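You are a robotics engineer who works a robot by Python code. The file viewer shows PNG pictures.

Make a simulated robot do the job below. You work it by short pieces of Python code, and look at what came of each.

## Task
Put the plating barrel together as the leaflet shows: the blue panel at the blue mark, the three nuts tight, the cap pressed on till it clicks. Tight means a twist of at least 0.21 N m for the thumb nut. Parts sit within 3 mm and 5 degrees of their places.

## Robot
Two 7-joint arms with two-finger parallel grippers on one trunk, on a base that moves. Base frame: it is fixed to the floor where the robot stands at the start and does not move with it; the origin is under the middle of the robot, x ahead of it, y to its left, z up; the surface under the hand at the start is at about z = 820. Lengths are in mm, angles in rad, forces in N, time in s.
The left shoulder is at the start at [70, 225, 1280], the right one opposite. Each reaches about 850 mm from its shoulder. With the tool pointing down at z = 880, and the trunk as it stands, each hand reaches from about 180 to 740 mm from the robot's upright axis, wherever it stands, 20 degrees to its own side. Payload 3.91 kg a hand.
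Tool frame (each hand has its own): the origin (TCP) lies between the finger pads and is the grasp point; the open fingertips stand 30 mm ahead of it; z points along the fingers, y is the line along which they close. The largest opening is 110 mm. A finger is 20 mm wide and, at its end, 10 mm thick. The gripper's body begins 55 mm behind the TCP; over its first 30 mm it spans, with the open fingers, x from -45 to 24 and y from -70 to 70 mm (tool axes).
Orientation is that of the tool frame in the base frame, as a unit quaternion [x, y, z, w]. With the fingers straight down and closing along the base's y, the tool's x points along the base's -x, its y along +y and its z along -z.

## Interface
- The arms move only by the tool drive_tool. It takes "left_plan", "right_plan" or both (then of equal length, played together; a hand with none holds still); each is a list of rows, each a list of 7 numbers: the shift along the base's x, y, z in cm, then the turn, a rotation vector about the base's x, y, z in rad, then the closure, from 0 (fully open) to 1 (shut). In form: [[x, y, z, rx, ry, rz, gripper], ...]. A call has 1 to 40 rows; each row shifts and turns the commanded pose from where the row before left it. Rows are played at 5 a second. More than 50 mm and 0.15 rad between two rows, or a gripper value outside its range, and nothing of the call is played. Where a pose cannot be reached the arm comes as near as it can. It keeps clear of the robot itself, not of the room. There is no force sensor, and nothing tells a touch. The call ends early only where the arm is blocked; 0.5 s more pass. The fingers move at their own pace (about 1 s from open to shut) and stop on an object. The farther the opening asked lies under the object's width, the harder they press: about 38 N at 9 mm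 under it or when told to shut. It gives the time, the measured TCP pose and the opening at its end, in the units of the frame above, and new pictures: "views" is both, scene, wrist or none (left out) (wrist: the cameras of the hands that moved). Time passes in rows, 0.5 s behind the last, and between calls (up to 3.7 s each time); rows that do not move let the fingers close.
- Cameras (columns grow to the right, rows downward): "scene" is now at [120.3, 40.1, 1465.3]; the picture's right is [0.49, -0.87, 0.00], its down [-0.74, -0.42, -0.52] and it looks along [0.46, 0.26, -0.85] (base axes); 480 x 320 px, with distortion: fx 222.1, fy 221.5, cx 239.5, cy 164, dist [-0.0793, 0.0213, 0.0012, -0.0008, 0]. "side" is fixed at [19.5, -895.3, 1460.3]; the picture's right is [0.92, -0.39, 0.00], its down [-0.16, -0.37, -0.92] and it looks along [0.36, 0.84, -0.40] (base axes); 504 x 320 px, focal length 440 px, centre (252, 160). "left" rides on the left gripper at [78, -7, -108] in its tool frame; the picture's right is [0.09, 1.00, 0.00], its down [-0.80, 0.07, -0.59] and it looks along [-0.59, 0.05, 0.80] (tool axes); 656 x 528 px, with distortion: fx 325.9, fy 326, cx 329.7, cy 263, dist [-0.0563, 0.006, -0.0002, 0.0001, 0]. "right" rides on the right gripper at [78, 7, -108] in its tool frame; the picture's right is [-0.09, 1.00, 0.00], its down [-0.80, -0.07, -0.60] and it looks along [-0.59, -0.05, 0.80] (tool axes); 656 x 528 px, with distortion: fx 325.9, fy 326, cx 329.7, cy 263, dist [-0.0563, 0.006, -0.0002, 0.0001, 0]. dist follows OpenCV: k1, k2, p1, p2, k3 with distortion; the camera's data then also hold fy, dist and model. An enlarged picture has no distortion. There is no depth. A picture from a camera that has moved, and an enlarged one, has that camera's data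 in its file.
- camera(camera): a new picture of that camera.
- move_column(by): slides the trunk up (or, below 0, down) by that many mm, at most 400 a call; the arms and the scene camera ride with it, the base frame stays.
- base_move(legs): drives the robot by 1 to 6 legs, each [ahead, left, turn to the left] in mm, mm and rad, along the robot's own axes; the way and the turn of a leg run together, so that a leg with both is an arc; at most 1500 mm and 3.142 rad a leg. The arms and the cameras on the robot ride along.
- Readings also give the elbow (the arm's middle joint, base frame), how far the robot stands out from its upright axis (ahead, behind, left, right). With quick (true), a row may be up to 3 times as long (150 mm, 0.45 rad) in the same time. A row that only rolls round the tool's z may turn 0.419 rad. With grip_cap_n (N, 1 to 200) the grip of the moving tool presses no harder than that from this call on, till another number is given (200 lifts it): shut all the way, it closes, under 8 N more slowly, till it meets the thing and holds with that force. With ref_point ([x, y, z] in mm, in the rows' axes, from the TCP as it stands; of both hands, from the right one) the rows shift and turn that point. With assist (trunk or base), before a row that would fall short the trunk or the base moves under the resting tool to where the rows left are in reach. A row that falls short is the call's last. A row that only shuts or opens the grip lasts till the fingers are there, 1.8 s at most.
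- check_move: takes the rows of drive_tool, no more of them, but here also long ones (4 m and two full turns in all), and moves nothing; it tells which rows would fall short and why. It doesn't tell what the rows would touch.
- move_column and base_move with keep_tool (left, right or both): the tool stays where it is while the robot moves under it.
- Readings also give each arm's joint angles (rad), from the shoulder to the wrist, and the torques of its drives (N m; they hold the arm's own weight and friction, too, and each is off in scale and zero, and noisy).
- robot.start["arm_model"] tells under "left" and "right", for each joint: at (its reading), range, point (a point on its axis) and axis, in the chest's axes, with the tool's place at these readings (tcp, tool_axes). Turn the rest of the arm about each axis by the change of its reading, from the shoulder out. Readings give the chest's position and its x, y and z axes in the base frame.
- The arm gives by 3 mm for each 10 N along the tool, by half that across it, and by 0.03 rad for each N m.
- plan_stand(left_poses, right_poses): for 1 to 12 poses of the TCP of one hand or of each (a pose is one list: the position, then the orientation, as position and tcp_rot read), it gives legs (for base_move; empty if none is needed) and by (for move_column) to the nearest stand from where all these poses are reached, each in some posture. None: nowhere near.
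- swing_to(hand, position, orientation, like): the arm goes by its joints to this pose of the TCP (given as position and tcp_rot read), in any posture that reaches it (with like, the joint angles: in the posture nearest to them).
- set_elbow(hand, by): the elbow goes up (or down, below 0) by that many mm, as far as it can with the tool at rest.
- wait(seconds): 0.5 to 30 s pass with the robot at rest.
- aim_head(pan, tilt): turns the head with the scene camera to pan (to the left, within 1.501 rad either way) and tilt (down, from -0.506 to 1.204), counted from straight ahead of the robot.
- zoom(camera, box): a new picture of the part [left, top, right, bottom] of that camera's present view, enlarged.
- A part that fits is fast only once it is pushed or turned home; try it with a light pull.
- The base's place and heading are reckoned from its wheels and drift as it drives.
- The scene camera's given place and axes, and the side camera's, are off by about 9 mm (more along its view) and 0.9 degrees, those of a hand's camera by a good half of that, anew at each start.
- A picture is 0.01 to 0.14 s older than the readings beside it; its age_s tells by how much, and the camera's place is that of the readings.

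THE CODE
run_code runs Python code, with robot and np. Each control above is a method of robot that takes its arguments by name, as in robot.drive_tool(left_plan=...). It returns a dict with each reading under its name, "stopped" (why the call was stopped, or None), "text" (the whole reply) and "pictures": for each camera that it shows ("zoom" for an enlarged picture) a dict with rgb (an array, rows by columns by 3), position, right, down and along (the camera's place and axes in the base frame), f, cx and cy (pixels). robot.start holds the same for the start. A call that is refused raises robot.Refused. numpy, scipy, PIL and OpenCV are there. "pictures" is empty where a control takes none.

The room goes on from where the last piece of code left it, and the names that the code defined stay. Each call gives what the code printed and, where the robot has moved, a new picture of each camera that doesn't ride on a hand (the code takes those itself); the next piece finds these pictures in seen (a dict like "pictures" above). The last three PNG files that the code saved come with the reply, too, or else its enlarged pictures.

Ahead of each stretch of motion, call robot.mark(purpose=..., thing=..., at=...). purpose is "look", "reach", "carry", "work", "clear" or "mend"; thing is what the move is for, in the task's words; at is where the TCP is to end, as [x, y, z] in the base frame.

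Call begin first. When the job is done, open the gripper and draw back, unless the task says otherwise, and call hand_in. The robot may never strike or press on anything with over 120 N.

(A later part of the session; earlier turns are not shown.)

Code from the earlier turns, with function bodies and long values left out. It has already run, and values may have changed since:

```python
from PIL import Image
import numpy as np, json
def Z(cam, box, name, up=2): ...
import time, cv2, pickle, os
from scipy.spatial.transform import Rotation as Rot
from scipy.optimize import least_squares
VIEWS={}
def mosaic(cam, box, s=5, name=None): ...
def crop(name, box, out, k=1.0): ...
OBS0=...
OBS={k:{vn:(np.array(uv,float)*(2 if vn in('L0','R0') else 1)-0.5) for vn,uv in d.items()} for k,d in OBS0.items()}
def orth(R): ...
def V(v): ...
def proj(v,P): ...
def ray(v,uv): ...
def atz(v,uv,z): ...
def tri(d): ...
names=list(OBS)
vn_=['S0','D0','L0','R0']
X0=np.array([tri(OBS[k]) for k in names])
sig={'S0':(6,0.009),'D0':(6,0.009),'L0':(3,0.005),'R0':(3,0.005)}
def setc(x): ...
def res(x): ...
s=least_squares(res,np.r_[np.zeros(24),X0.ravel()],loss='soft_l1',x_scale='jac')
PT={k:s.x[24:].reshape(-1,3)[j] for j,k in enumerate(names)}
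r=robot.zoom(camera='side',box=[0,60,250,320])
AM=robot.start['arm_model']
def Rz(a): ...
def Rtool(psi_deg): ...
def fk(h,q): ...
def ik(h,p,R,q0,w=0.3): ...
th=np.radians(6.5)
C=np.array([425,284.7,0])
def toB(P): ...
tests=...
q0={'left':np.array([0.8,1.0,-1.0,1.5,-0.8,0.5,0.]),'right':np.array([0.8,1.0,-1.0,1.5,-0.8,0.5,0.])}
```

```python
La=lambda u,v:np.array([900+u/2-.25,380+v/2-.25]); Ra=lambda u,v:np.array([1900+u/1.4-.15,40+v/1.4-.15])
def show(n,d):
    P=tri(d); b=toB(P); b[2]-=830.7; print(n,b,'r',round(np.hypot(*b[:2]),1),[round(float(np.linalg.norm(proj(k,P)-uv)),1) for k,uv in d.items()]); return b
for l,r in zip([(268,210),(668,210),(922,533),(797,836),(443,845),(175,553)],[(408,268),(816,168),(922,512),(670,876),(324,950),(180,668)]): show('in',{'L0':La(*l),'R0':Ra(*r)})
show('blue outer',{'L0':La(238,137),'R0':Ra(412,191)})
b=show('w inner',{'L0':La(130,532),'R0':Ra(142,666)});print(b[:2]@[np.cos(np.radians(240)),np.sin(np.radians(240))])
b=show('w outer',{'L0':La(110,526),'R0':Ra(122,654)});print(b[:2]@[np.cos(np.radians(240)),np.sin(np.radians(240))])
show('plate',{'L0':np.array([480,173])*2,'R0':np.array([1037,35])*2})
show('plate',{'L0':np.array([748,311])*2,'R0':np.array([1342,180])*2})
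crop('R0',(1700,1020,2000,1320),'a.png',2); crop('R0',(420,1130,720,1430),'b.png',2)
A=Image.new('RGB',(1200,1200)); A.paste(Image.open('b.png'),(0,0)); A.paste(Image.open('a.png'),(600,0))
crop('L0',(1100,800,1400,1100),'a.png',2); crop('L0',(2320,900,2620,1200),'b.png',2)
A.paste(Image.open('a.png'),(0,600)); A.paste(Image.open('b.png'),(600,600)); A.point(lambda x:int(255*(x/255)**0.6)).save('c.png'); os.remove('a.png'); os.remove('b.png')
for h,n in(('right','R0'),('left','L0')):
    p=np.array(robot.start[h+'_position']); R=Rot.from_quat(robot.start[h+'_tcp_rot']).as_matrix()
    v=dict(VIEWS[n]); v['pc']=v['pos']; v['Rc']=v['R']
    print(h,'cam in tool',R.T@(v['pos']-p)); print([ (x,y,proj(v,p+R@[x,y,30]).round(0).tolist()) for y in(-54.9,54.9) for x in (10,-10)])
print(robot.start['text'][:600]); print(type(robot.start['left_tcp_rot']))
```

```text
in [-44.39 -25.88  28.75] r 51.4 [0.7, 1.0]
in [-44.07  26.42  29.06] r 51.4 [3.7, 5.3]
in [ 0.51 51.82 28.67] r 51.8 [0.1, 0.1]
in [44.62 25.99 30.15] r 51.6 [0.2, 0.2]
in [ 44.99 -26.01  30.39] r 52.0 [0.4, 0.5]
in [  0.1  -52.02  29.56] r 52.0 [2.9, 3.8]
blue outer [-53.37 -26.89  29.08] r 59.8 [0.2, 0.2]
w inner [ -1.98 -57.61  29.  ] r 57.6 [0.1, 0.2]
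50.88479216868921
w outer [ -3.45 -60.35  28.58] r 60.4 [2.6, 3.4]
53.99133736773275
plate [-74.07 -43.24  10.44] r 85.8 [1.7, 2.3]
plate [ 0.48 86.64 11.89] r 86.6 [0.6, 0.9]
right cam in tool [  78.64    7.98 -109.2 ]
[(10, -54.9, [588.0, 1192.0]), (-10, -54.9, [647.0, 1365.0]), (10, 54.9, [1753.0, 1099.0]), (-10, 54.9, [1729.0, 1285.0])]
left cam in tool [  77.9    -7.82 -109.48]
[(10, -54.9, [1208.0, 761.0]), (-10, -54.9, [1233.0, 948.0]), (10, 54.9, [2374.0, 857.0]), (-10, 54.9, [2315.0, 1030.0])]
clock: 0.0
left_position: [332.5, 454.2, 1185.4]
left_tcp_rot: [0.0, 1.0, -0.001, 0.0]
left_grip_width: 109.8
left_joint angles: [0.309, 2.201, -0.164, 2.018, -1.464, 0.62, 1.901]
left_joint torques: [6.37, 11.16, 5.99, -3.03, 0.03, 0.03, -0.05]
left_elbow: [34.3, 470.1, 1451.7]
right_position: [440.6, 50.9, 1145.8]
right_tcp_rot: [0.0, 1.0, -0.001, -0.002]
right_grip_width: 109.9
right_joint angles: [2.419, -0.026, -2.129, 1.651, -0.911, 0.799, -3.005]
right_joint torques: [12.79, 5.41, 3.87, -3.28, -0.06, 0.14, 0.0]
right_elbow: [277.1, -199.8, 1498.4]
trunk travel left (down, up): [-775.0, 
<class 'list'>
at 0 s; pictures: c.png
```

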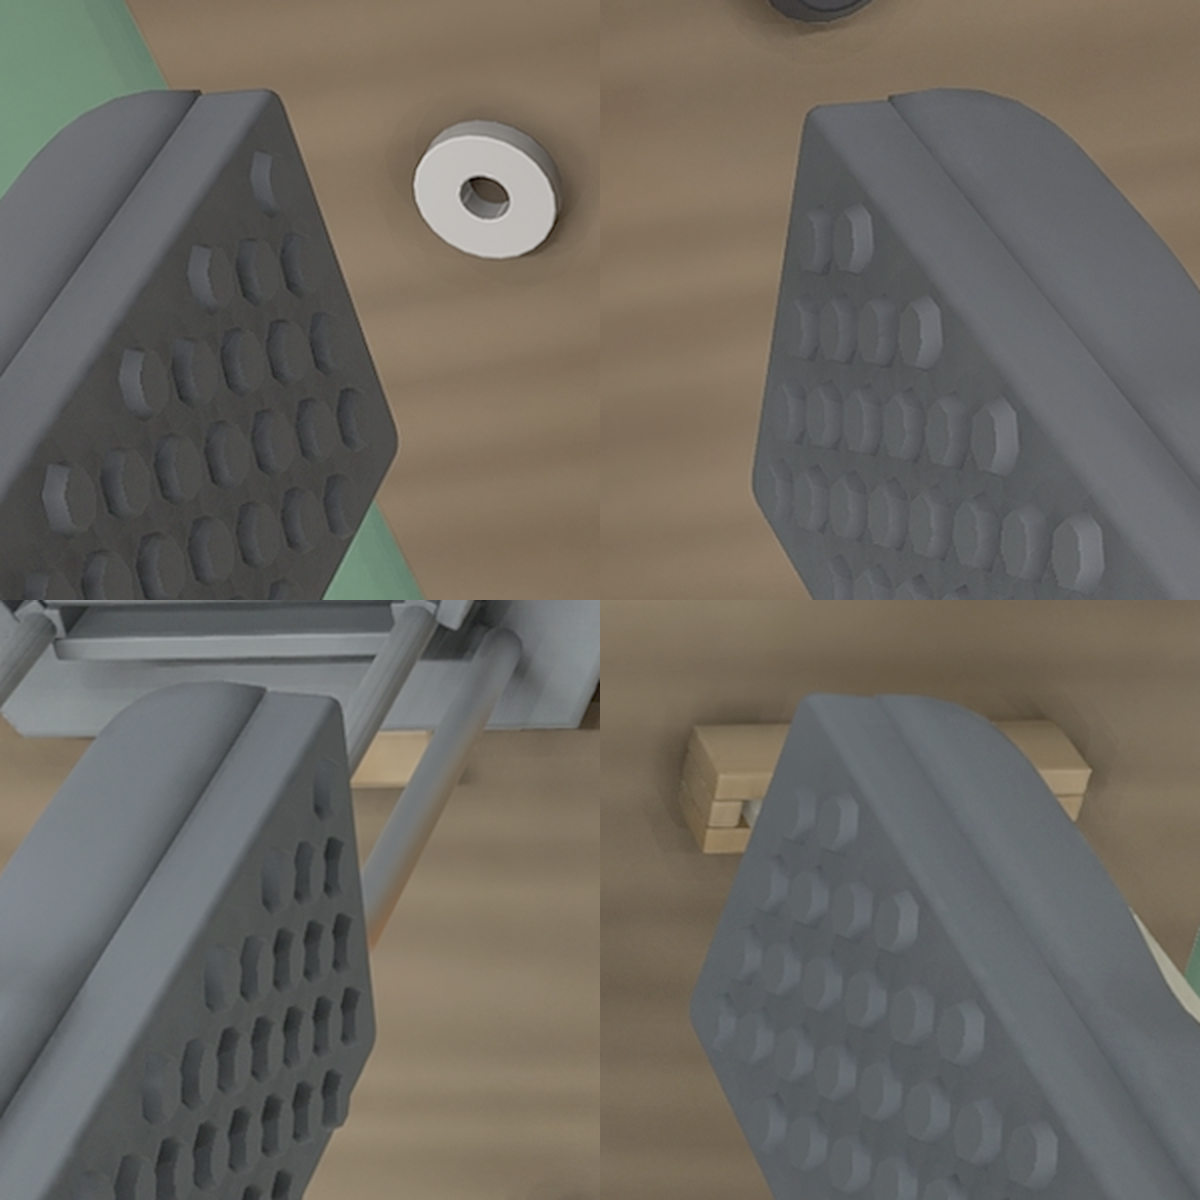

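```python
LIB=r'''
from scipy.ndimage import map_coordinates
from scipy.sparse import lil_matrix
PAR=globals().get('PAR',{}); PRI=globals().get('PRI',{}); EOBS=globals().get('EOBS',{}); SIG=globals().get('SIG',{})
class Rec:
    def __init__(s): s.k=set()
    def __getitem__(s,k): s.k.add(k); return PAR[k]
def addp(k,v,s=None,force=False):
    if k not in PAR or force:
        PAR[k]=float(v)
        if s is not None: PRI[k]=(float(v),s)
def rv2(x,y,z):
    return cv2.Rodrigues(np.array([x,y,z],float))[0]
def add6(n,st,sr,v=(0,)*6,force=False):
    st=np.broadcast_to(st,3); sr=np.broadcast_to(sr,3)
    for i,a in enumerate(['x','y','z','rx','ry','rz']): addp(n+'.'+a,v[i],float(st[i] if i<3 else sr[i-3]),force)
def get6(p,n): return np.array([p[n+'.x'],p[n+'.y'],p[n+'.z']]),rv2(p[n+'.rx'],p[n+'.ry'],p[n+'.rz'])
def frame(p,n):
    return np.array([p[n+'.x'],p[n+'.y'],p[n+'.z']]),rv2(p[n+'.rx'],p[n+'.ry'],0)@rv2(0,0,p[n+'.rz'])
def toolpose(p,vn):
    v=VIEWS[vn]; t,R=get6(p,v['pose']); return v['tcp']+t,R@v['Rt']
def campose(p,vn):
    v=VIEWS[vn]
    if v['cam'] in('left','right'):
        t,R=toolpose(p,vn); dt,dR=get6(p,'HE'+v['cam']); t0,R0=HE0[v['cam']]
        return t+R@(t0+dt),R@dR@R0
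    t,R=get6(p,v['pose']); return v['pos']+t,R@v['R']
def upd(vn):
    v=VIEWS[vn]; v['pc'],v['Rc']=campose(PAR,vn)
def fr_pose(p,vn,fr):
    if fr=='W': return np.zeros(3),np.eye(3)
    if fr=='T': return toolpose(p,vn)
    if fr.startswith('T:'):
        t,R=toolpose(p,vn); a,b=frame(p,fr[2:]); return t+R@(FLIP@a),R@FLIP@b
    if fr.startswith('B:'):
        t,R=frame(p,'B'); a,b=frame(p,fr[2:]); return t+R@a,R@b
    return frame(p,fr)
FLIP=np.diag([-1.,1,-1])
def fproj(p,vn,F,s):
    v=VIEWS[vn]; c,Rc=campose(p,vn); t,R=fr_pose(p,vn,F['fr'])
    P=F['fn'](p,R.T@(c-t),s)@R.T+t
    q=(P-c)@Rc
    return np.stack([v['cx']+v['f']*q[:,0]/q[:,2],v['cy']+v['f']*q[:,1]/q[:,2]],-1)
def val(p,a): return p[a] if isinstance(a,str) else (a(p) if callable(a) else a)
def circ(fr,r,z,xy=(0,0),a=(0,360),n=36):
    def fn(p,c,s):
        x,y=val(p,xy); an=np.arctan2(c[1]-y,c[0]-x)+np.radians(s); rr=val(p,r)
        return np.stack([x+rr*np.cos(an),y+rr*np.sin(an),np.full(len(s),val(p,z))],-1)
    return dict(fr=fr,fn=fn,s=np.linspace(a[0],a[1],n,endpoint=(a[1]-a[0]<360)),ds=0.5)
def sil(fr,r,z0,z1,side,xy=(0,0),n=20):
    def fn(p,c,s):
        x,y=val(p,xy); rr=val(p,r); d=max(np.hypot(c[1]-y,c[0]-x),rr*1.001); an=np.arctan2(c[1]-y,c[0]-x)+side*np.arccos(rr/d)
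        return np.stack([np.full(len(s),x+rr*np.cos(an)),np.full(len(s),y+rr*np.sin(an)),s],-1)
    return dict(fr=fr,fn=fn,s=np.linspace(z0,z1,n),ds=0.1)
def seg(fr,ends,n=16,m=0.08):
    def fn(p,c,s):
        A,B=val(p,ends); A=np.asarray(A,float);B=np.asarray(B,float); return A+(B-A)*s[:,None]
    return dict(fr=fr,fn=fn,s=np.linspace(m,1-m,n),ds=0.01)
def pnt(fr,P):
    return dict(fr=fr,fn=lambda p,c,s:np.tile(np.asarray(val(p,P),float),(len(s),1)),s=np.zeros(2),ds=0)
def addpt(vn,key,F,uv,sig=1.0):
    EOBS[(vn,key)]=dict(F=F,s=np.zeros(2),n=np.eye(2),uv=np.tile(np.asarray(uv,float),(2,1)),sig=sig,pt=True)
def detect(vn,key,F,w=5,thr=2.0,sig=0.6,mask=None):
    v=VIEWS[vn]; s=F['s']; uv=fproj(PAR,vn,F,s); t=fproj(PAR,vn,F,s+F['ds'])-uv
    t/=np.linalg.norm(t,axis=1,keepdims=True)+1e-12; n=np.stack([-t[:,1],t[:,0]],1)
    o=np.arange(-w-2,w+2.01,0.25); a=np.array([-2,-1,0,1,2.])
    G=uv[:,None,None,:]+o[None,:,None,None]*n[:,None,None,:]+a[None,None,:,None]*t[:,None,None,:]
    h,wd=v['rgb'].shape[:2]
    ok=(G[...,0].min((1,2))>1)&(G[...,0].max((1,2))<wd-2)&(G[...,1].min((1,2))>1)&(G[...,1].max((1,2))<h-2)
    if mask is not None: ok&=mask(uv)
    EOBS.pop((vn,key),None)
    if ok.sum()<2: return 0
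    G=np.clip(G,0,[wd-1,h-1]).astype(np.float32)
    I=cv2.remap(v['rgb'],G[...,0].reshape(len(s),-1),G[...,1].reshape(len(s),-1),cv2.INTER_LINEAR).astype(float).reshape(len(s),len(o),5,3)
    ok&=I.max(-1).min((1,2))>0
    from scipy.ndimage import gaussian_filter1d
    D=gaussian_filter1d(I.mean(2),3.0,axis=1,order=1)*4
    g=np.linalg.norm(D,axis=-1)/np.sqrt(3)
    pk=np.zeros_like(g,bool); pk[:,1:-1]=(g[:,1:-1]>=g[:,:-2])&(g[:,1:-1]>g[:,2:]); pk&=(np.abs(o)<=w)[None]
    sc=g*pk*np.exp(-0.5*(o/(0.8*w))**2)[None]; i=np.clip(sc.argmax(1),1,len(o)-2); ar=np.arange(len(s))
    ok&=(sc.max(1)>0)&(g[ar,i]>thr)
    den=g[ar,i-1]-2*g[ar,i]+g[ar,i+1]; d=o[i]+0.25*0.5*(g[ar,i-1]-g[ar,i+1])/np.where(den<0,den,-1)
    if ok.sum()<2: return 0
    EOBS[(vn,key)]=dict(F=F,s=s[ok],n=n[ok],uv=(uv+d[:,None]*n)[ok],sig=sig*max(1,np.sqrt(ok.sum()/8)),raw=sig)
    return int(ok.sum())
def eres(p,k):
    o=EOBS[k]; return ((fproj(p,k[0],o['F'],o['s'])-o['uv'])*o['n']).sum(1)
def solve(views=None,free=None,fixed=(),it=5,c=1.0,keys=None):
    ks=[k for k in EOBS if (views is None or k[0] in views) and (keys is None or keys(k))]
    dep={}
    for k in ks:
        r=Rec(); eres(r,k); dep[k]=[n for n in r.k if (free is None or free(n)) and n not in fixed]
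    nm=sorted(set(sum(dep.values(),[]))); ix={n:i for i,n in enumerate(nm)}
    for _ in range(it):
        H=np.zeros((len(nm),)*2); g=np.zeros(len(nm))
        for k in ks:
            if not dep[k]: continue
            r=eres(PAR,k); o=EOBS[k]; J=[]
            for n in dep[k]:
                e=1e-5 if '.r' in n else 1e-3; PAR[n]+=e; J.append((eres(PAR,k)-r)/e); PAR[n]-=e
            cc=max(c,3*o['sig']) if o.get('pt') else c
            J=np.array(J).T; w=1/(1+(r/cc)**2)/o['sig']**2
            I=[ix[n] for n in dep[k]]; H[np.ix_(I,I)]+=J.T@(J*w[:,None]); g[I]+=J.T@(r*w)
        for n in nm:
            if n in PRI: m,s=PRI[n]; H[ix[n],ix[n]]+=1/s**2; g[ix[n]]+=(PAR[n]-m)/s**2
            else: H[ix[n],ix[n]]+=1e-4
        d=-np.linalg.solve(H,g)
        for n in nm: PAR[n]+=d[ix[n]]
    Cv=np.linalg.inv(H)
    for n in nm: SIG[n]=float(np.sqrt(Cv[ix[n],ix[n]]))
    for vn in set(k[0] for k in ks): upd(vn)
def pp(*pre):
    for q in pre:
        ks=[k for k in PAR if k==q or k.startswith(q+'.')]
        print(q,' '.join((f"{k[len(q)+1:]}={np.degrees(PAR[k]):.2f}d({np.degrees(SIG.get(k,0)):.2f})" if '.r' in k else f"{k[len(q)+1:]}={PAR[k]:.2f}({SIG.get(k,0):.2f})") for k in ks))
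def rep(vn,pre=''):
    print(vn,' '.join(f"{k[1]}:{len(EOBS[k]['s'])}/{np.median(eres(PAR,k)):.1f}/{np.median(np.abs(eres(PAR,k))):.1f}" for k in EOBS if k[0]==vn and k[1].startswith(pre)))
def overlay(vn,out,feats=None,box=None,k=1.0,gam=0.75,maxw=1100):
    v=VIEWS[vn]; h,w=v['rgb'].shape[:2]; box=(0,0,w,h) if box is None else [int(b) for b in box]
    k=min(k,maxw/max(box[2]-box[0],box[3]-box[1]))
    im=Image.fromarray(v['rgb']).crop(box); im=np.array(im.resize((int(im.width*k),int(im.height*k)),Image.LANCZOS).point(lambda x:int(255*(x/255)**gam)))
    def dot(uv,col):
        for u in uv:
            q=((u-box[:2]+0.5)*k-0.5)
            if np.all(np.abs(q)<1e4): cv2.circle(im,(int(q[0]*16),int(q[1]*16)),18,col,-1,cv2.LINE_AA,4)
    if feats is None:
        for kk,o in EOBS.items():
            if kk[0]==vn:
                r=np.abs(eres(PAR,kk)); uv=fproj(PAR,vn,o['F'],o['s']); dot(uv[r<1.2],(0,255,0)); dot(uv[r>=1.2],(255,0,255))
    else:
        for F in (feats.values() if isinstance(feats,dict) else feats): dot(fproj(PAR,vn,F,F['s']),(0,255,255))
    Image.fromarray(im).save(out); return im
def fit(vn,feats,free,ws=(10,5,3),sig=0.6,thr=2.0,mask=None,views=None):
    for w in ws:
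        for k,F in feats.items(): detect(vn,k,F,w,thr,sig,mask)
        solve(views or [vn],free,it=4,c=max(0.7,w/4))
def pol(r,deg): return (r*np.cos(np.radians(deg)),r*np.sin(np.radians(deg)))
'''
open('lib1.py','w').write(LIB); exec(LIB)
HE0={}
for h,n in(('right','R0'),('left','L0')):
    v=VIEWS[n]; v['tcp']=np.array(robot.start[h+'_position']); v['Rt']=Rot.from_quat(robot.start[h+'_tcp_rot']).as_matrix(); v['pose']=n; v['w']=robot.start[h+'_grip_width']
    HE0[h]=(v['Rt'].T@(v['pos']-v['tcp']),v['Rt'].T@v['R'])
    add6(n,0.5,0.002); add6('HE'+h,4,0.007)
for n in('S0','D0'): VIEWS[n]['pose']=n; add6(n,8,0.012)
add6('B',(20,20,20),(0.003,0.003,0.1),(425,284.7,830.7,0,0,th))
addp('bump',1,0.5); addp('fw',10,0.3)
FT={'R0':{(1,-1):(557.5,1174.5),(-1,-1):(620,1352),(1,1):(1804.5,1073.5),(-1,1):(1775.5,1265)},
    'L0':{(1,-1):(1270,849),(-1,-1):(1289,1020),(1,1):(2422.5,947),(-1,1):(2365,1108)}}
for vn in FT:
    for (sx,sy),uv in FT[vn].items():
        addpt(vn,f'ft{sx}{sy}',pnt('T',lambda p,sx=sx,sy=sy,w=VIEWS[vn]['w']:(sx*p['fw'],sy*(w/2+p['bump']),30)),uv,2.0)
# loose points in the barrel frame
for k in OBS:
    b=toB(PT[k]); b[2]-=830.7
    zk={'nut':'nutH','w':'wH','s':'sH','b':None}
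    zn='nutH' if k.startswith('nut') else 'wH' if k[0]=='w' else 'sH' if k in('s1','s2','s3') else 'earH' if k in('e1','e2','e3') else k+'.Z'
    if k.startswith('rod') or k[0]=='p' or k=='cpin': continue
    addp(k+'.X',b[0]); addp(k+'.Y',b[1]); addp(zn,b[2] if k[0]!='b' else 0,None if k[0]!='b' else 0.3)
    for vn,uv in OBS[k].items():
        if (k,vn) in[('P1b','S0'),('cap','S0')]: continue
        addpt(vn,'pt'+k,pnt('B',lambda p,k=k,zn=zn:(p[k+'.X'],p[k+'.Y'],p[zn])),uv,1.0 if k[0] not in 'Pb' else 2.5)
for k,v_ in dict(rodR=69.4,rodH=128.5,rod_r=3.6,rodt_r=2.3,postR=55.8,postH=100.3,post_r=2.5,cpinH=55.3,cpin_r=4.2,inA=44.8,inH=29.3,wallI=50.6,wallO=53.8,wallH=29,plA=75,plH=11.5).items(): addp(k,v_,2)
for k,az in dict(rodA=150,rodB=270,rodC=30).items():
    for vn,uv in OBS[k].items(): addpt(vn,'pt'+k,pnt('B',lambda p,az=az:(*pol(p['rodR'],az),p['rodH'])),uv,1.5)
for k,az in dict(p1=210,p2=270,p3=330,p4=30,p5=90,p6=150).items():
    for vn,uv in OBS[k].items(): addpt(vn,'pt'+k,pnt('B',lambda p,az=az:(*pol(p['postR'],az),p['postH'])),uv,1.5)
for vn,uv in OBS['cpin'].items(): addpt(vn,'ptcpin',pnt('B',lambda p:(0,0,p['cpinH'])),uv,1.5)
t0=time.time(); solve(it=3,c=100); solve(it=4,c=3); print(time.time()-t0)
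pp('B','HEleft','HEright','L0','R0','S0','D0','bump','fw','nutH','wH','sH','earH','rodR','rodH','postR','postH','cpinH')
rep('R0','ft');rep('L0','ft')
```

```text
3.447333812713623
B x=424.57(1.08) y=283.37(0.65) z=828.28(1.63) rx=0.06d(0.10) ry=-0.06d(0.14) rz=6.83d(0.11)
HEleft x=7.21(0.78) y=-4.83(0.47) z=0.17(1.10) rx=0.54d(0.13) ry=0.43d(0.17) rz=-0.07d(0.10)
HEright x=-4.56(0.71) y=-1.38(0.45) z=5.19(1.06) rx=-0.04d(0.14) ry=-0.09d(0.18) rz=-0.00d(0.10)
L0 x=0.06(0.46) y=-0.08(0.49) z=-0.00(0.47) rx=-0.02d(0.10) ry=0.02d(0.11) rz=-0.00d(0.09)
R0 x=-0.06(0.46) y=0.07(0.48) z=-0.03(0.47) rx=0.01d(0.10) ry=-0.00d(0.11) rz=0.00d(0.09)
S0 x=-0.54(1.51) y=7.86(1.29) z=9.85(1.55) rx=-0.63d(0.11) ry=-0.13d(0.17) rz=0.58d(0.09)
D0 x=-0.05(2.40) y=-6.23(3.00) z=-0.76(3.05) rx=0.08d(0.12) ry=0.04d(0.16) rz=-0.04d(0.09)
bump =1.15(0.42)
fw =9.77(0.10)
nutH =16.56(0.56)
wH =6.31(0.59)
sH =91.96(0.75)
earH =17.28(0.58)
rodR =69.69(0.19)
rodH =128.78(0.68)
postR =56.28(0.13)
postH =100.42(0.64)
cpinH =55.37(0.69)
R0 ft1-1:2/0.0/0.1 ft-1-1:2/0.1/0.1 ft11:2/-0.1/0.1 ft-11:2/0.1/0.1
L0 ft1-1:2/0.1/0.3 ft-1-1:2/0.1/0.7 ft11:2/0.6/0.6 ft-11:2/-0.8/0.8
at 0 s; pictures: none, as the robot has not moved
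```

```python
def hexedge(A,z,az,L=20):
    def e(p):
        a=val(p,A); n=np.array(pol(1,az)); t=np.array([-n[1],n[0]]); return (*(a*n-L*t),val(p,z)),(*(a*n+L*t),val(p,z))
    return seg('B',e,n=12,m=0)
def basefeats(rods=(30,150,270),posts=True,cpin=True,slots=range(6),plate=True,rodz=(35,105)):
    F={}
    for az in rods:
        xy=lambda p,az=az:pol(p['rodR'],az)
        for sd in(-1,1): F[f'rod{az}{sd}']=sil('B','rod_r',*rodz,sd,xy)
        F[f'rodt{az}']=circ('B','rodt_r','rodH',xy,n=12)
    if posts:
        for az in range(30,360,60):
            xy=lambda p,az=az:pol(p['postR'],az)
            for sd in(-1,1): F[f'post{az}{sd}']=sil('B','post_r',40,95,sd,xy,n=14)
    if cpin:
        for sd in(-1,1): F[f'cp{sd}']=sil('B','cpin_r',33,52,sd,n=10)
    for k in slots:
        az=60*k; F[f'in{az}']=hexedge('inA','inH',az); F[f'wi{az}']=hexedge('wallI','wallH',az); F[f'wo{az}']=hexedge('wallO','wallH',az)
    if plate:
        for az in range(0,360,60): F[f'pl{az}']=hexedge('plA','plH',az,36)
    return F
BF=basefeats()
for w in (4,3,2.5):
    for vn in ['R0','L0','S0','D0']:
        for k,F in BF.items():
            if vn in('S0','D0') and k[:2] in('wi','wo','in','pl') or (vn in('S0','D0') and k.startswith('rodt')): continue
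            detect(vn,k,F,w if vn in('R0','L0') else w*0.7)
    solve(it=3,c=0.8)
pp('B','HEleft','HEright','nutH','wH','sH','earH','rodR','rodH','rod_r','rodt_r','postR','post_r','postH','cpinH','cpin_r','inA','inH','wallI','wallO','wallH','plA','plH')
overlay('R0','a.png',box=(1800,0,2969,950)); overlay('L0','b.png',box=(700,280,1540,960),k=1.3)
```

```text
B x=424.71(1.04) y=283.26(0.57) z=827.95(1.52) rx=0.02d(0.08) ry=-0.09d(0.13) rz=6.68d(0.08)
HEleft x=7.11(0.77) y=-4.86(0.46) z=0.07(1.10) rx=0.53d(0.12) ry=0.48d(0.16) rz=-0.08d(0.10)
HEright x=-4.65(0.69) y=-1.34(0.41) z=5.12(1.05) rx=-0.02d(0.12) ry=-0.05d(0.16) rz=-0.00d(0.09)
nutH =16.37(0.52)
wH =6.06(0.53)
sH =92.15(0.63)
earH =17.22(0.51)
rodR =69.77(0.12)
rodH =129.38(0.53)
rod_r =2.98(0.01)
rodt_r =2.95(0.02)
postR =56.25(0.10)
post_r =2.56(0.01)
postH =100.70(0.52)
cpinH =55.57(0.59)
cpin_r =3.96(0.02)
inA =44.77(0.08)
inH =29.63(0.49)
wallI =50.62(0.09)
wallO =54.10(0.10)
wallH =29.21(0.49)
plA =75.33(0.13)
plH =12.32(0.49)
at 0 s; pictures: a.png, b.png
```

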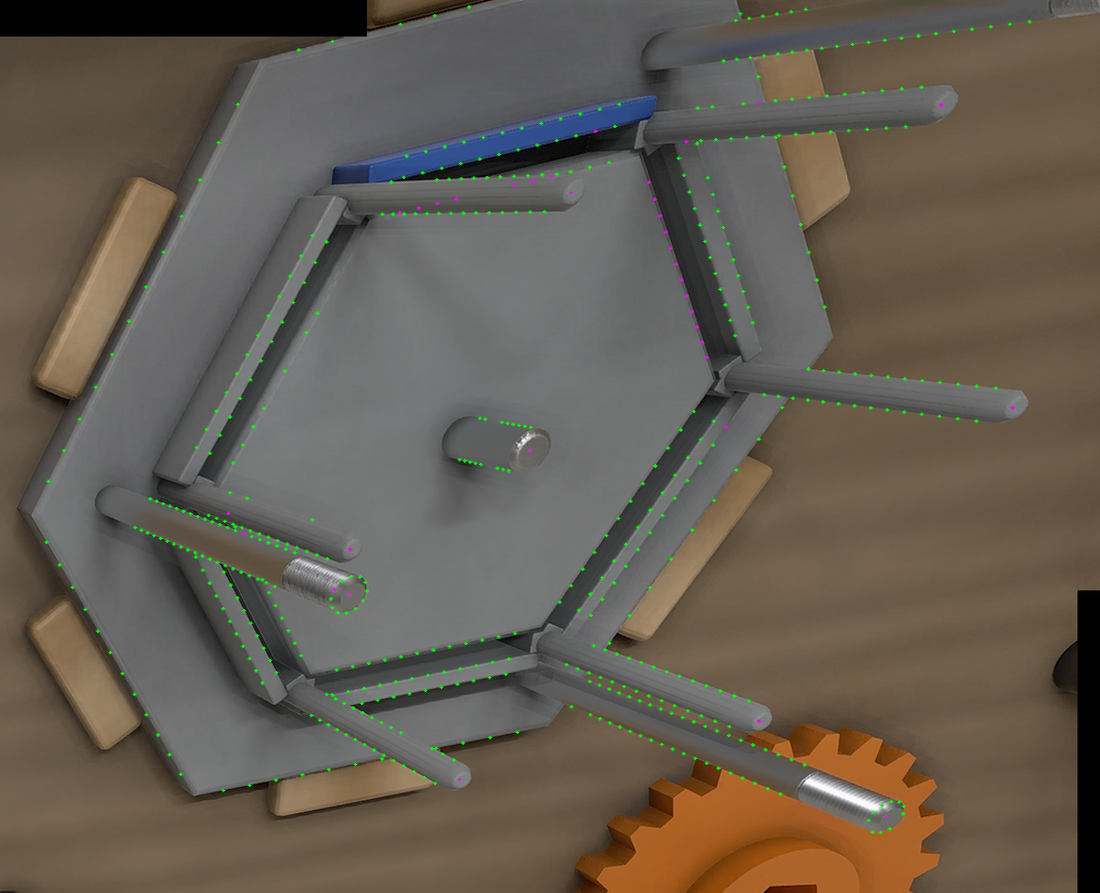

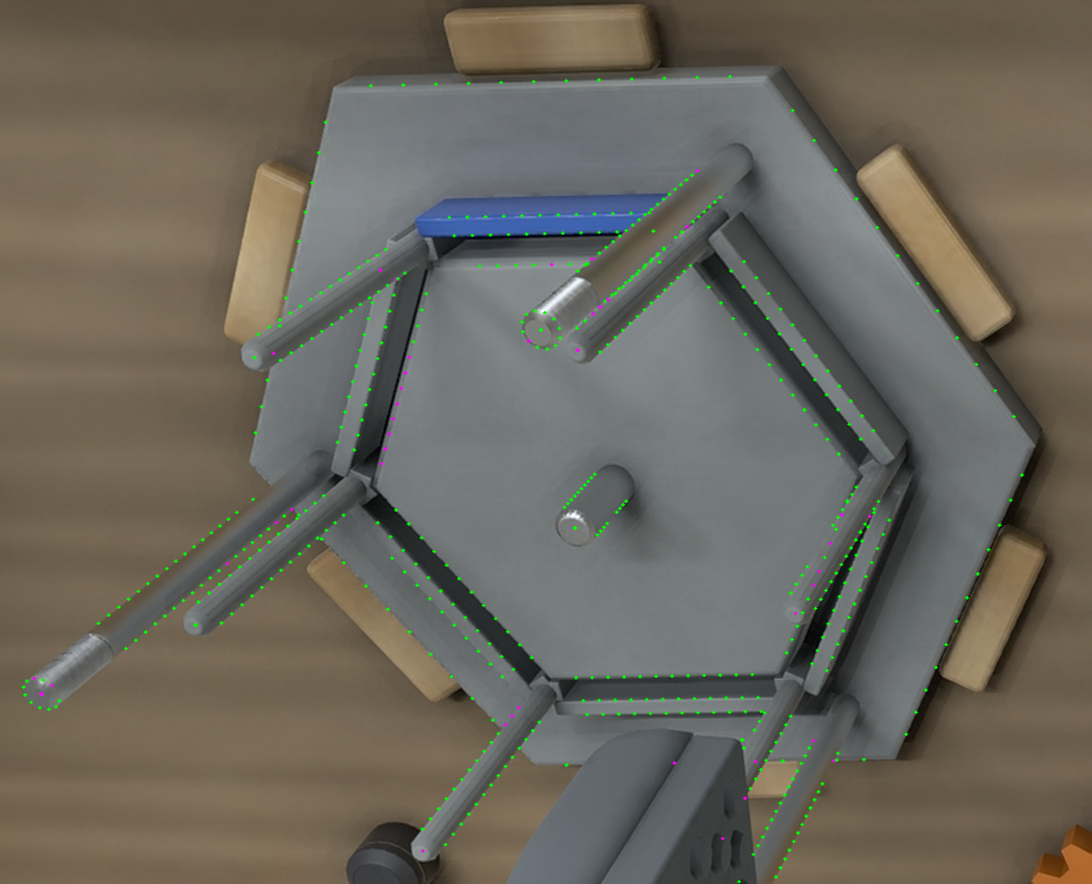

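```python
for k,v_ in dict(nut_r=13.8,nut_h=3.2,w_r=9.8,w_h=3.4,col_r=10.3,col_h=5.3,colH=13.3,cap_r=8.8,capt_r=5.5,capH=18.8,g_r=8,gh_r=10.5,gt_r=6.5,gH=49.3,s_r=6.3,s_h=3.5,
   lid_r=59,lidH=16,ear_r=12,ear_h=3.6,earR=69.8,stub_r=5,stubH=58.6,hub_r=19,hubH=21.8,pan_w=23.7,pan_t=2,panH=90.3).items(): addp(k,v_,3)
def F_nut(fr): return {'o':circ(fr,'nut_r','nutH',a=(100,260),n=24),'o2':circ(fr,'nut_r','nutH',a=(-80,80),n=24),'h':circ(fr,'nut_h','nutH',n=20),'sl':sil(fr,'nut_r',6,14,1,n=5),'sr':sil(fr,'nut_r',6,14,-1,n=5)}
def F_w(fr): return {'o':circ(fr,'w_r','wH',n=40),'h':circ(fr,'w_h','wH',n=20)}
def F_col(fr): return {'o':circ(fr,'col_r','colH',n=40),'h':circ(fr,'col_h','colH',n=24),'b':circ(fr,'col_r',0,a=(-70,70),n=16)}
def F_cap(fr): return {'t':circ(fr,'capt_r','capH',n=24),'sl':sil(fr,'cap_r',1,13,1,n=8),'sr':sil(fr,'cap_r',1,13,-1,n=8),'b':circ(fr,'cap_r',0,a=(-70,70),n=16)}
def F_gold(fr): return {'t':circ(fr,'gt_r','gH',n=24),'sl':sil(fr,'g_r',2,22,1,n=10),'sr':sil(fr,'g_r',2,22,-1,n=10),'hl':sil(fr,'gh_r',36,43,1,n=6),'hr':sil(fr,'gh_r',36,43,-1,n=6),'b':circ(fr,'g_r',0,a=(-70,70),n=16)}
def F_sl(fr): return {'o':circ(fr,'s_r','sH',a=(100,260),n=16),'h':circ(fr,'s_h','sH',n=20),'sl':sil(fr,'s_r',2,88,1,n=24),'sr':sil(fr,'s_r',2,88,-1,n=24),'b':circ(fr,'s_r',0,a=(-70,70),n=16)}
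def F_lid(fr):
    F={'o':circ(fr,'lid_r','lidH',a=(100,260),n=40),'sl':sil(fr,'stub_r',40,55,1,n=8),'sr':sil(fr,'stub_r',40,55,-1,n=8)}
    for az in(30,150,270):
        xy=lambda p,az=az:pol(p['earR'],az); F[f'eo{az}']=circ(fr,'ear_r','earH',xy,n=30); F[f'eh{az}']=circ(fr,'ear_h','earH',xy,n=20)
    return F
def F_gear(fr): return {'o':circ(fr,'hub_r','hubH',n=48)}
def F_pan(fr):
    # panel frame: x is the normal, y the width
    F={}
    for s in(-1,1):
        F[f't{s}']=seg(fr,lambda p,s=s:((s*p['pan_t'],-p['pan_w'],p['panH']),(s*p['pan_t'],p['pan_w'],p['panH'])),n=14)
        def fn(p,c,z,s=s):
            cs=np.array([(a*p['pan_t'],b*p['pan_w']) for a in(-1,1) for b in(-1,1)]); d=cs-c[:2]; m=-c[:2]
            an=np.arctan2(m[0]*d[:,1]-m[1]*d[:,0],d@m); q=cs[np.argmax(s*an)]
            return np.stack([np.full(len(z),q[0]),np.full(len(z),q[1]),z],-1)
        F[f's{s}']=dict(fr=fr,fn=fn,s=np.linspace(20,86,18),ds=0.1)
    return F
KIND={}
def mkpart(n,kind,x,y,rz=None,tilt=1e-4):
    add6('o'+n,(50,50,0.01),(tilt,tilt,1e-3 if rz is None else 0.1),(x,y,0,0,0,rz or 0),force=True); KIND[n]=kind
for n,kd in dict(nutA=F_nut,nutB=F_nut,nutC=F_nut,wA=F_w,wB=F_w,wC=F_w,collar=F_col,cap=F_cap,gold=F_gold,s1=F_sl,s2=F_sl,s3=F_sl,gear=F_gear).items(): mkpart(n,kd,PAR[n+'.X'],PAR[n+'.Y'])
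ec=np.mean([[PAR[e+'.X'],PAR[e+'.Y']] for e in('e1','e2','e3')],0); a2=np.arctan2(PAR['e2.Y']-ec[1],PAR['e2.X']-ec[0])
mkpart('lid',F_lid,*ec,rz=a2-np.radians(30))
for i,(x,y) in enumerate([(-54,285),(-54,385),(36,285),(36,385),(126,285),(126,385)]):
    k=f'P{i+1}'
    if i<5: x,y=PAR[k+'a.X'],PAR[k+'a.Y']-23.5
    else: x,y=PAR['P5a.X'],PAR['P4a.Y']-23.5
    mkpart(k,F_pan,x,y,rz=0.0,tilt=0.01)
def PF(n): return {n+'_'+k:F for k,F in KIND[n]('B:o'+n).items()}
VIS={'R0':['nutA','nutB','nutC','wA','wB','collar','cap','gold','lid','gear'],'L0':['nutA','nutB','wA','wB','wC','collar','cap','s1','s2','s3','gear','P1','P2','P3','P4','P5'],
 'S0':[k for k in KIND],'D0':[k for k in KIND if k!='wC']}
isobj=lambda n:n.startswith('o') or n in PRI and '.' not in n or n in('nutH','wH','sH','earH')
for w in(5,3,2.5):
    for vn in VIS:
        for n in VIS[vn]:
            for k,F in PF(n).items(): detect(vn,k,F,w if vn in('R0','L0') else w*0.7)
    solve(it=3,c=1.0,free=lambda n:n.startswith('o') or '.' not in n)
for k in list(EOBS):
    if k[1].startswith('pt') and k[1][2]!='b' and not k[1].startswith(('ptrod','ptp','ptcpin')): del EOBS[k]
for k in [k for k in EOBS if k[1].startswith('rodt')]: del EOBS[k]
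solve(it=3,c=0.8)
print({k:round(v,2) for k,v in PAR.items() if '.' not in k})
pp('B','HEleft','HEright')
for n in KIND: print(n,[round(PAR['o'+n+'.'+a],2) for a in 'xy'],np.degrees([PAR['o'+n+'.r'+a] for a in 'xyz']))
overlay('R0','a.png',box=(380,240,1900,1500),maxw=1300); overlay('L0','b.png',box=(1300,330,2900,1200),maxw=1400); overlay('D0','c.png',box=(100,30,1250,900),maxw=1300)
```

```text
{'bump': np.float64(1.14), 'fw': np.float64(9.76), 'nutH': np.float64(14.98), 'wH': np.float64(4.97), 'earH': np.float64(15.93), 'sH': np.float64(91.17), 'rodR': np.float64(69.75), 'rodH': np.float64(127.72), 'rod_r': np.float64(2.98), 'rodt_r': np.float64(2.96), 'postR': np.float64(56.23), 'postH': np.float64(99.4), 'post_r': np.float64(2.56), 'cpinH': np.float64(54.34), 'cpin_r': np.float64(3.96), 'inA': np.float64(44.76), 'inH': np.float64(28.28), 'wallI': np.float64(50.61), 'wallO': np.float64(54.08), 'wallH': np.float64(27.86), 'plA': np.float64(75.31), 'plH': np.float64(10.99), 'nut_r': np.float64(13.7), 'nut_h': np.float64(3.31), 'w_r': np.float64(10.01), 'w_h': np.float64(3.48), 'col_r': np.float64(10.99), 'col_h': np.float64(5.24), 'colH': np.float64(11.98), 'cap_r': np.float64(8.7), 'capt_r': np.float64(5.83), 'capH': np.float64(17.43), 'g_r': np.float64(8.87), 'gh_r': np.float64(11.74), 'gt_r': np.float64(7.96), 'gH': np.float64(48.03), 's_r': np.float64(6.87), 's_h': np.float64(3.53), 'lid_r': np.float64(59.72), 'lidH': np.float64(15.69), 'ear_r': np.float64(12.48), 'ear_h': np.float64(3.63), 'earR': np.float64(69.87), 'stub_r': np.float64(4.97), 'stubH': 58.6, 'hub_r': np.float64(20.04), 'hubH': np.float64(20.08), 'pan_w': np.float64(23.67), 'pan_t': np.float64(1.86), 'panH': np.float64(89.25)}
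B x=424.60(1.03) y=283.26(0.57) z=829.54(1.44) rx=0.06d(0.08) ry=-0.07d(0.13) rz=6.67d(0.08)
HEleft x=7.13(0.77) y=-4.74(0.46) z=0.14(1.10) rx=0.56d(0.12) ry=0.46d(0.16) rz=-0.06d(0.10)
HEright x=-4.75(0.69) y=-1.41(0.41) z=5.10(1.05) rx=-0.05d(0.12) ry=-0.01d(0.16) rz=-0.01d(0.09)
nutA [np.float64(134.73), np.float64(-141.59)] [ 0. -0.  0.]
nutB [np.float64(121.6), np.float64(-306.98)] [ 0. -0.  0.]
nutC [np.float64(-26.07), np.float64(-396.71)] [ 0. -0. -0.]
wA [np.float64(183.74), np.float64(24.0)] [ 0. -0.  0.]
wB [np.float64(111.97), np.float64(-411.65)] [-0. -0. -0.]
wC [np.float64(174.07), np.float64(256.8)] [-0.  0. -0.]
collar [np.float64(212.72), np.float64(-222.58)] [-0. -0.  0.]
cap [np.float64(101.94), np.float64(-90.95)] [-0.  0.  0.]
gold [np.float64(205.2), np.float64(-159.16)] [0. 0. 0.]
s1 [np.float64(-50.22), np.float64(180.82)] [-0.  0.  0.]
s2 [np.float64(20.09), np.float64(180.76)] [-0. -0. -0.]
s3 [np.float64(90.36), np.float64(180.73)] [-0. -0. -0.]
gear [np.float64(138.23), np.float64(108.36)] [ 0. -0. -0.]
lid [np.float64(-24.84), np.float64(-284.56)] [  0.     0.   -23.54]
P1 [np.float64(-54.03), np.float64(286.51)] [ 0.3   0.16 -0.09]
P2 [np.float64(-53.95), np.float64(385.8)] [-0.24  0.09 -0.18]
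P3 [np.float64(39.22), np.float64(285.36)] [-0.69 -1.57 -0.34]
P4 [np.float64(36.54), np.float64(386.25)] [-0.12  0.09 -0.4 ]
P5 [np.float64(129.6), np.float64(285.52)] [-0.56 -1.54 -0.14]
P6 [np.float64(130.24), np.float64(386.44)] [-0.58 -1.95  0.28]
at 0 s; pictures: a.png, b.png, c.png
```

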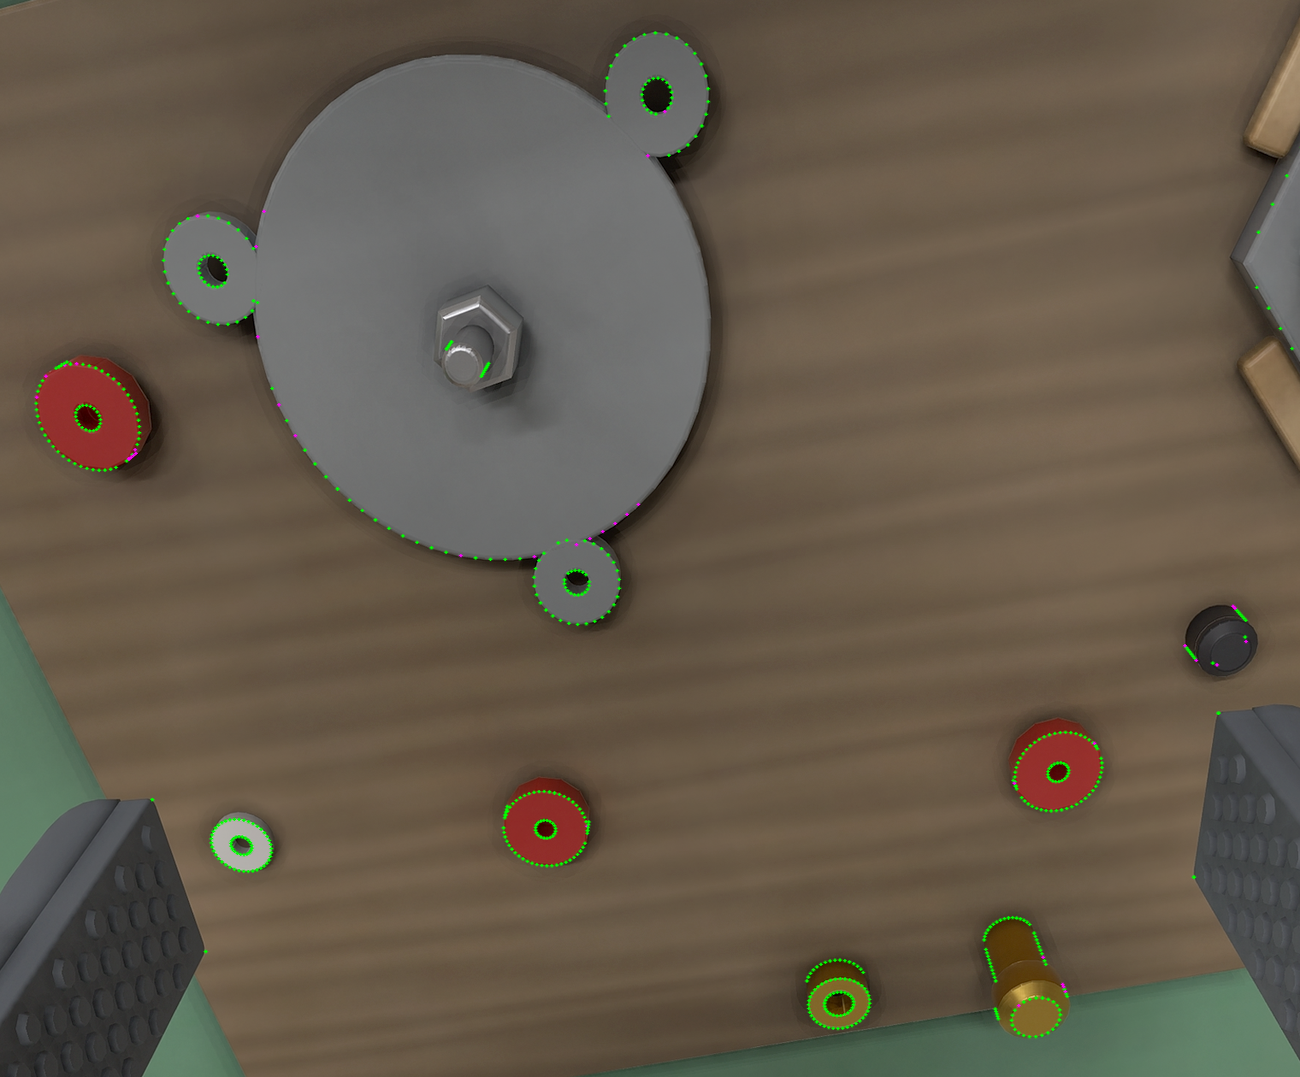

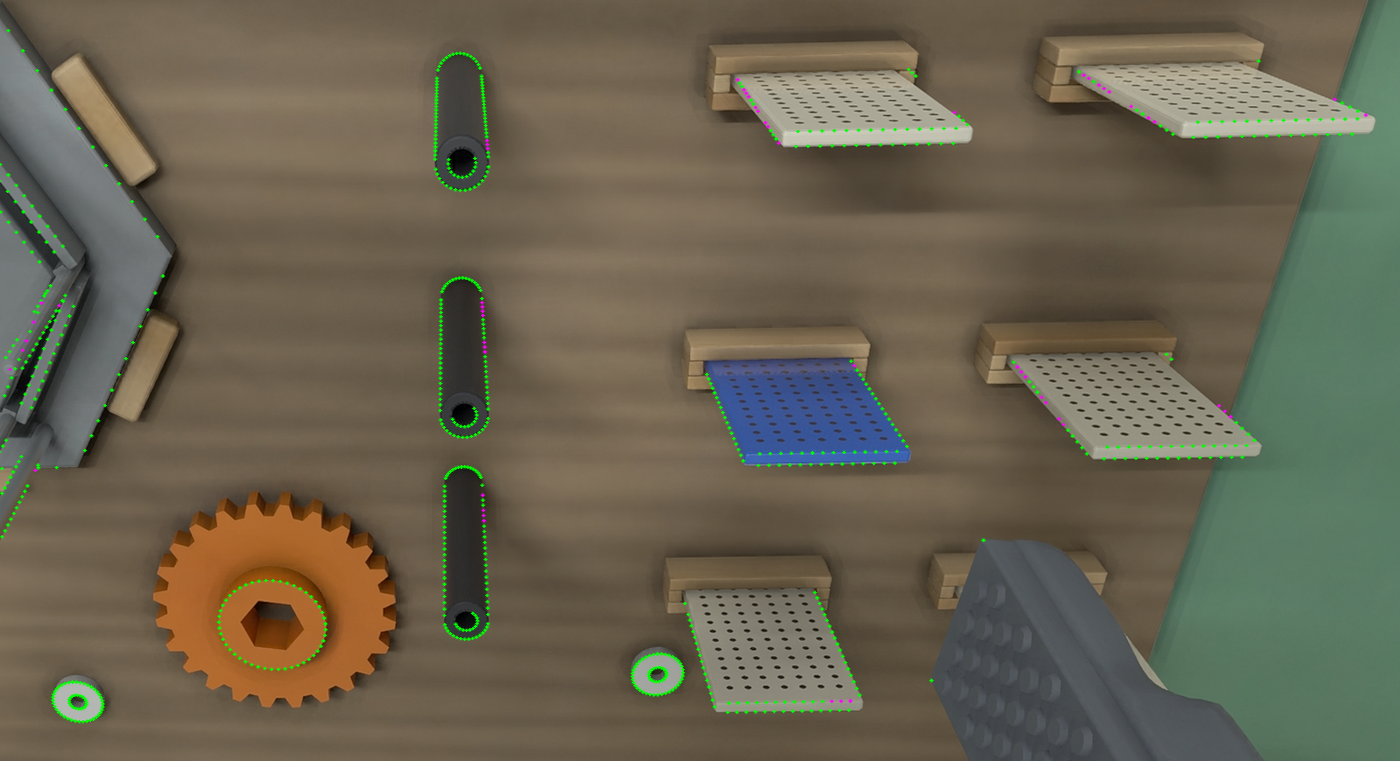

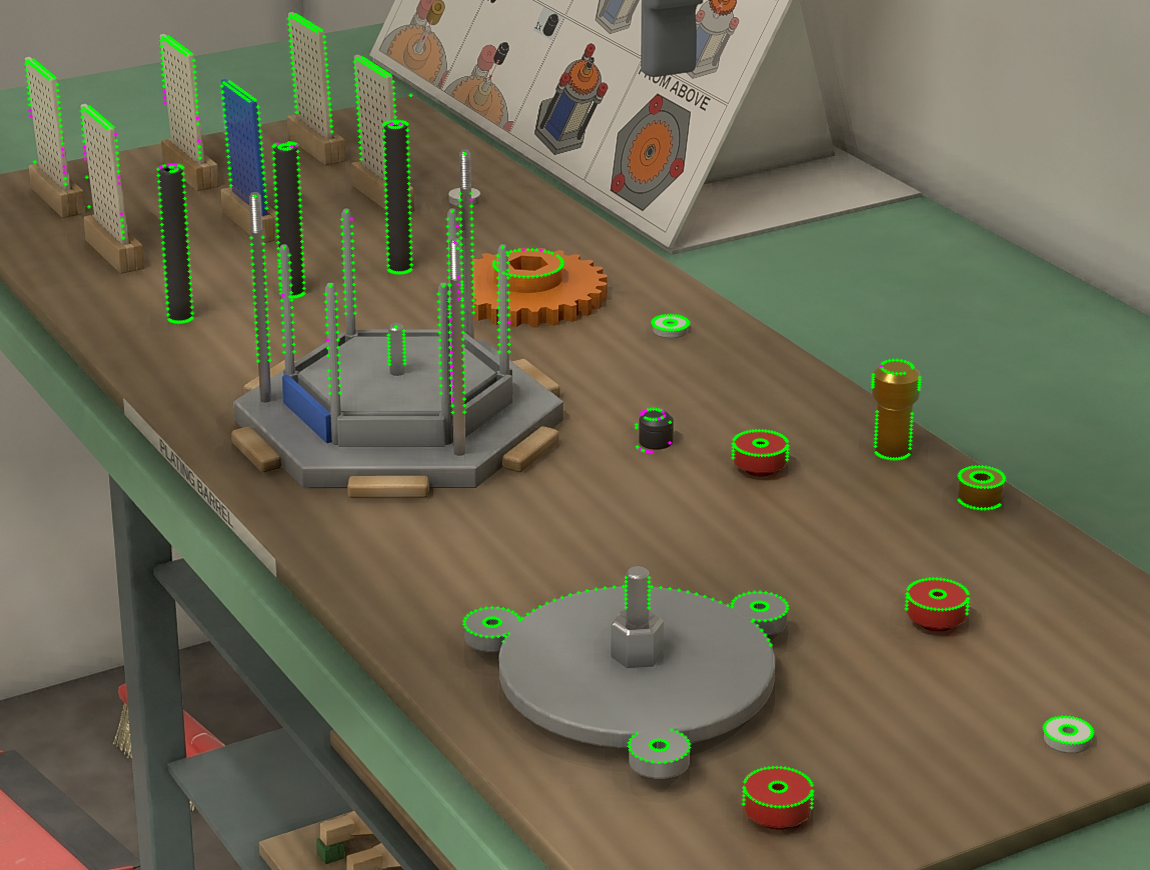

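```python
def save_state():
    pickle.dump((PAR,PRI),open('par.pkl','wb'))
save_state()
robot.mark(purpose="reach", thing="plating barrel (a stand from which both hands reach all parts)", at=[435,335,1146])
r=robot.base_move(legs=[[12,233,0.118]]); print(r['text'])
robot.mark(purpose="look", thing="plating barrel and its parts", at=r['right_position'])
r=robot.aim_head(pan=0.0,tilt=1.05); print(r['text']); LAST=r
```

```text
clock: 2.6
left_position: [278.3, 722.6, 1186.5]
left_tcp_rot: [-0.059, 0.998, -0.002, -0.001]
left_grip_width: 109.8
left_joint angles: [0.309, 2.201, -0.162, 2.018, -1.464, 0.62, 1.901]
left_joint torques: [5.65, 11.75, 6.28, -2.7, -0.06, 0.16, -0.02]
left_elbow: [-21.6, 701.5, 1451.9]
right_position: [430.2, 336.6, 1146.0]
right_tcp_rot: [-0.06, 0.998, -0.002, 0.0]
right_grip_width: 109.9
right_joint angles: [2.419, -0.028, -2.129, 1.651, -0.911, 0.799, -3.005]
right_joint torques: [13.1, 6.14, 3.61, -3.27, 0.02, 0.03, -0.03]
right_elbow: [297.9, 65.2, 1495.8]
trunk travel left (down, up): [-775.0, 165.0]
robot x, y, heading: [0.6, 232.7, 0.119]
stands out: [487.0, 265.0, 549.0, 285.0]
chest position: [1.7, 236.3, 1279.1]
chest axes: [[0.993, 0.1182, -0.0029], [-0.1182, 0.993, -0.0029], [0.0025, 0.0032, 1.0]]
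head pan, tilt: [0.51, 1.014]
clock: 4.0
left_position: [275.8, 721.6, 1184.7]
left_tcp_rot: [-0.059, 0.998, -0.002, -0.001]
left_grip_width: 109.8
left_joint angles: [0.309, 2.201, -0.164, 2.018, -1.464, 0.62, 1.901]
left_joint torques: [6.18, 11.25, 6.08, -2.89, 0.05, 0.07, -0.05]
left_elbow: [-19.0, 702.1, 1452.3]
right_position: [430.6, 334.7, 1146.3]
right_tcp_rot: [-0.06, 0.998, -0.001, 0.0]
right_grip_width: 109.9
right_joint angles: [2.419, -0.028, -2.129, 1.649, -0.911, 0.801, -3.005]
right_joint torques: [13.05, 5.9, 3.53, -3.23, -0.08, 0.12, 0.0]
right_elbow: [296.3, 65.9, 1497.3]
trunk travel left (down, up): [-775.0, 165.0]
robot x, y, heading: [0.7, 232.6, 0.119]
stands out: [487.0, 265.0, 548.0, 286.0]
chest position: [4.2, 234.4, 1278.9]
chest axes: [[0.993, 0.1179, -0.0031], [-0.1179, 0.993, -0.0022], [0.0028, 0.0026, 1.0]]
head pan, tilt: [0.0, 1.052]
at 4 s; pictures: scene, side
```

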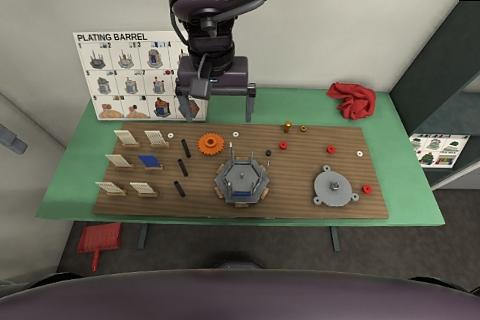

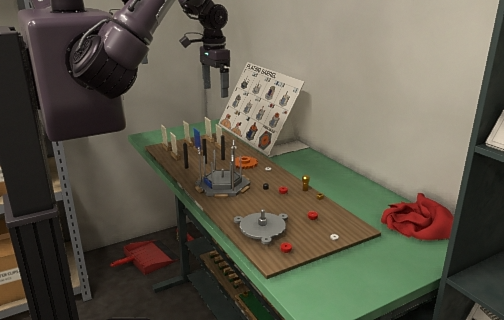

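```python
for h in('left','right'):
    p=robot.camera(camera=h); print(p.keys()); p=p['pictures'][h]
    t=np.array(LAST[h+'_position']); R=Rot.from_quat(LAST[h+'_tcp_rot']).as_matrix()
    Rc=orth(np.array([p['right'],p['down'],p['along']]).T)
    print(h,R.T@(p['position']-t),HE0[h][0],np.degrees(Rot.from_matrix(R.T@Rc@HE0[h][1].T).as_rotvec()))
    print(np.round(R.T@Rc,4).tolist())
    Image.fromarray(p['rgb']).save(h+'.png')
```

```text
dict_keys(['stopped', 'text', 'taken', 'pictures'])
left [  78.33   -4.96 -111.21] [  77.9    -7.82 -109.48] [-0.01 -0.03  0.17]
[[0.0871, -0.8011, -0.5921], [0.9962, 0.0697, 0.0523], [-0.0007, -0.5944, 0.8042]]
dict_keys(['stopped', 'text', 'taken', 'pictures'])
right [  79.      6.29 -108.4 ] [  78.64    7.98 -109.2 ] [0.01 0.23 0.08]
[[-0.0884, -0.802, -0.5908], [0.9961, -0.0715, -0.0519], [-0.0006, -0.593, 0.8052]]
at 4 s; pictures: left.png, right.png
```

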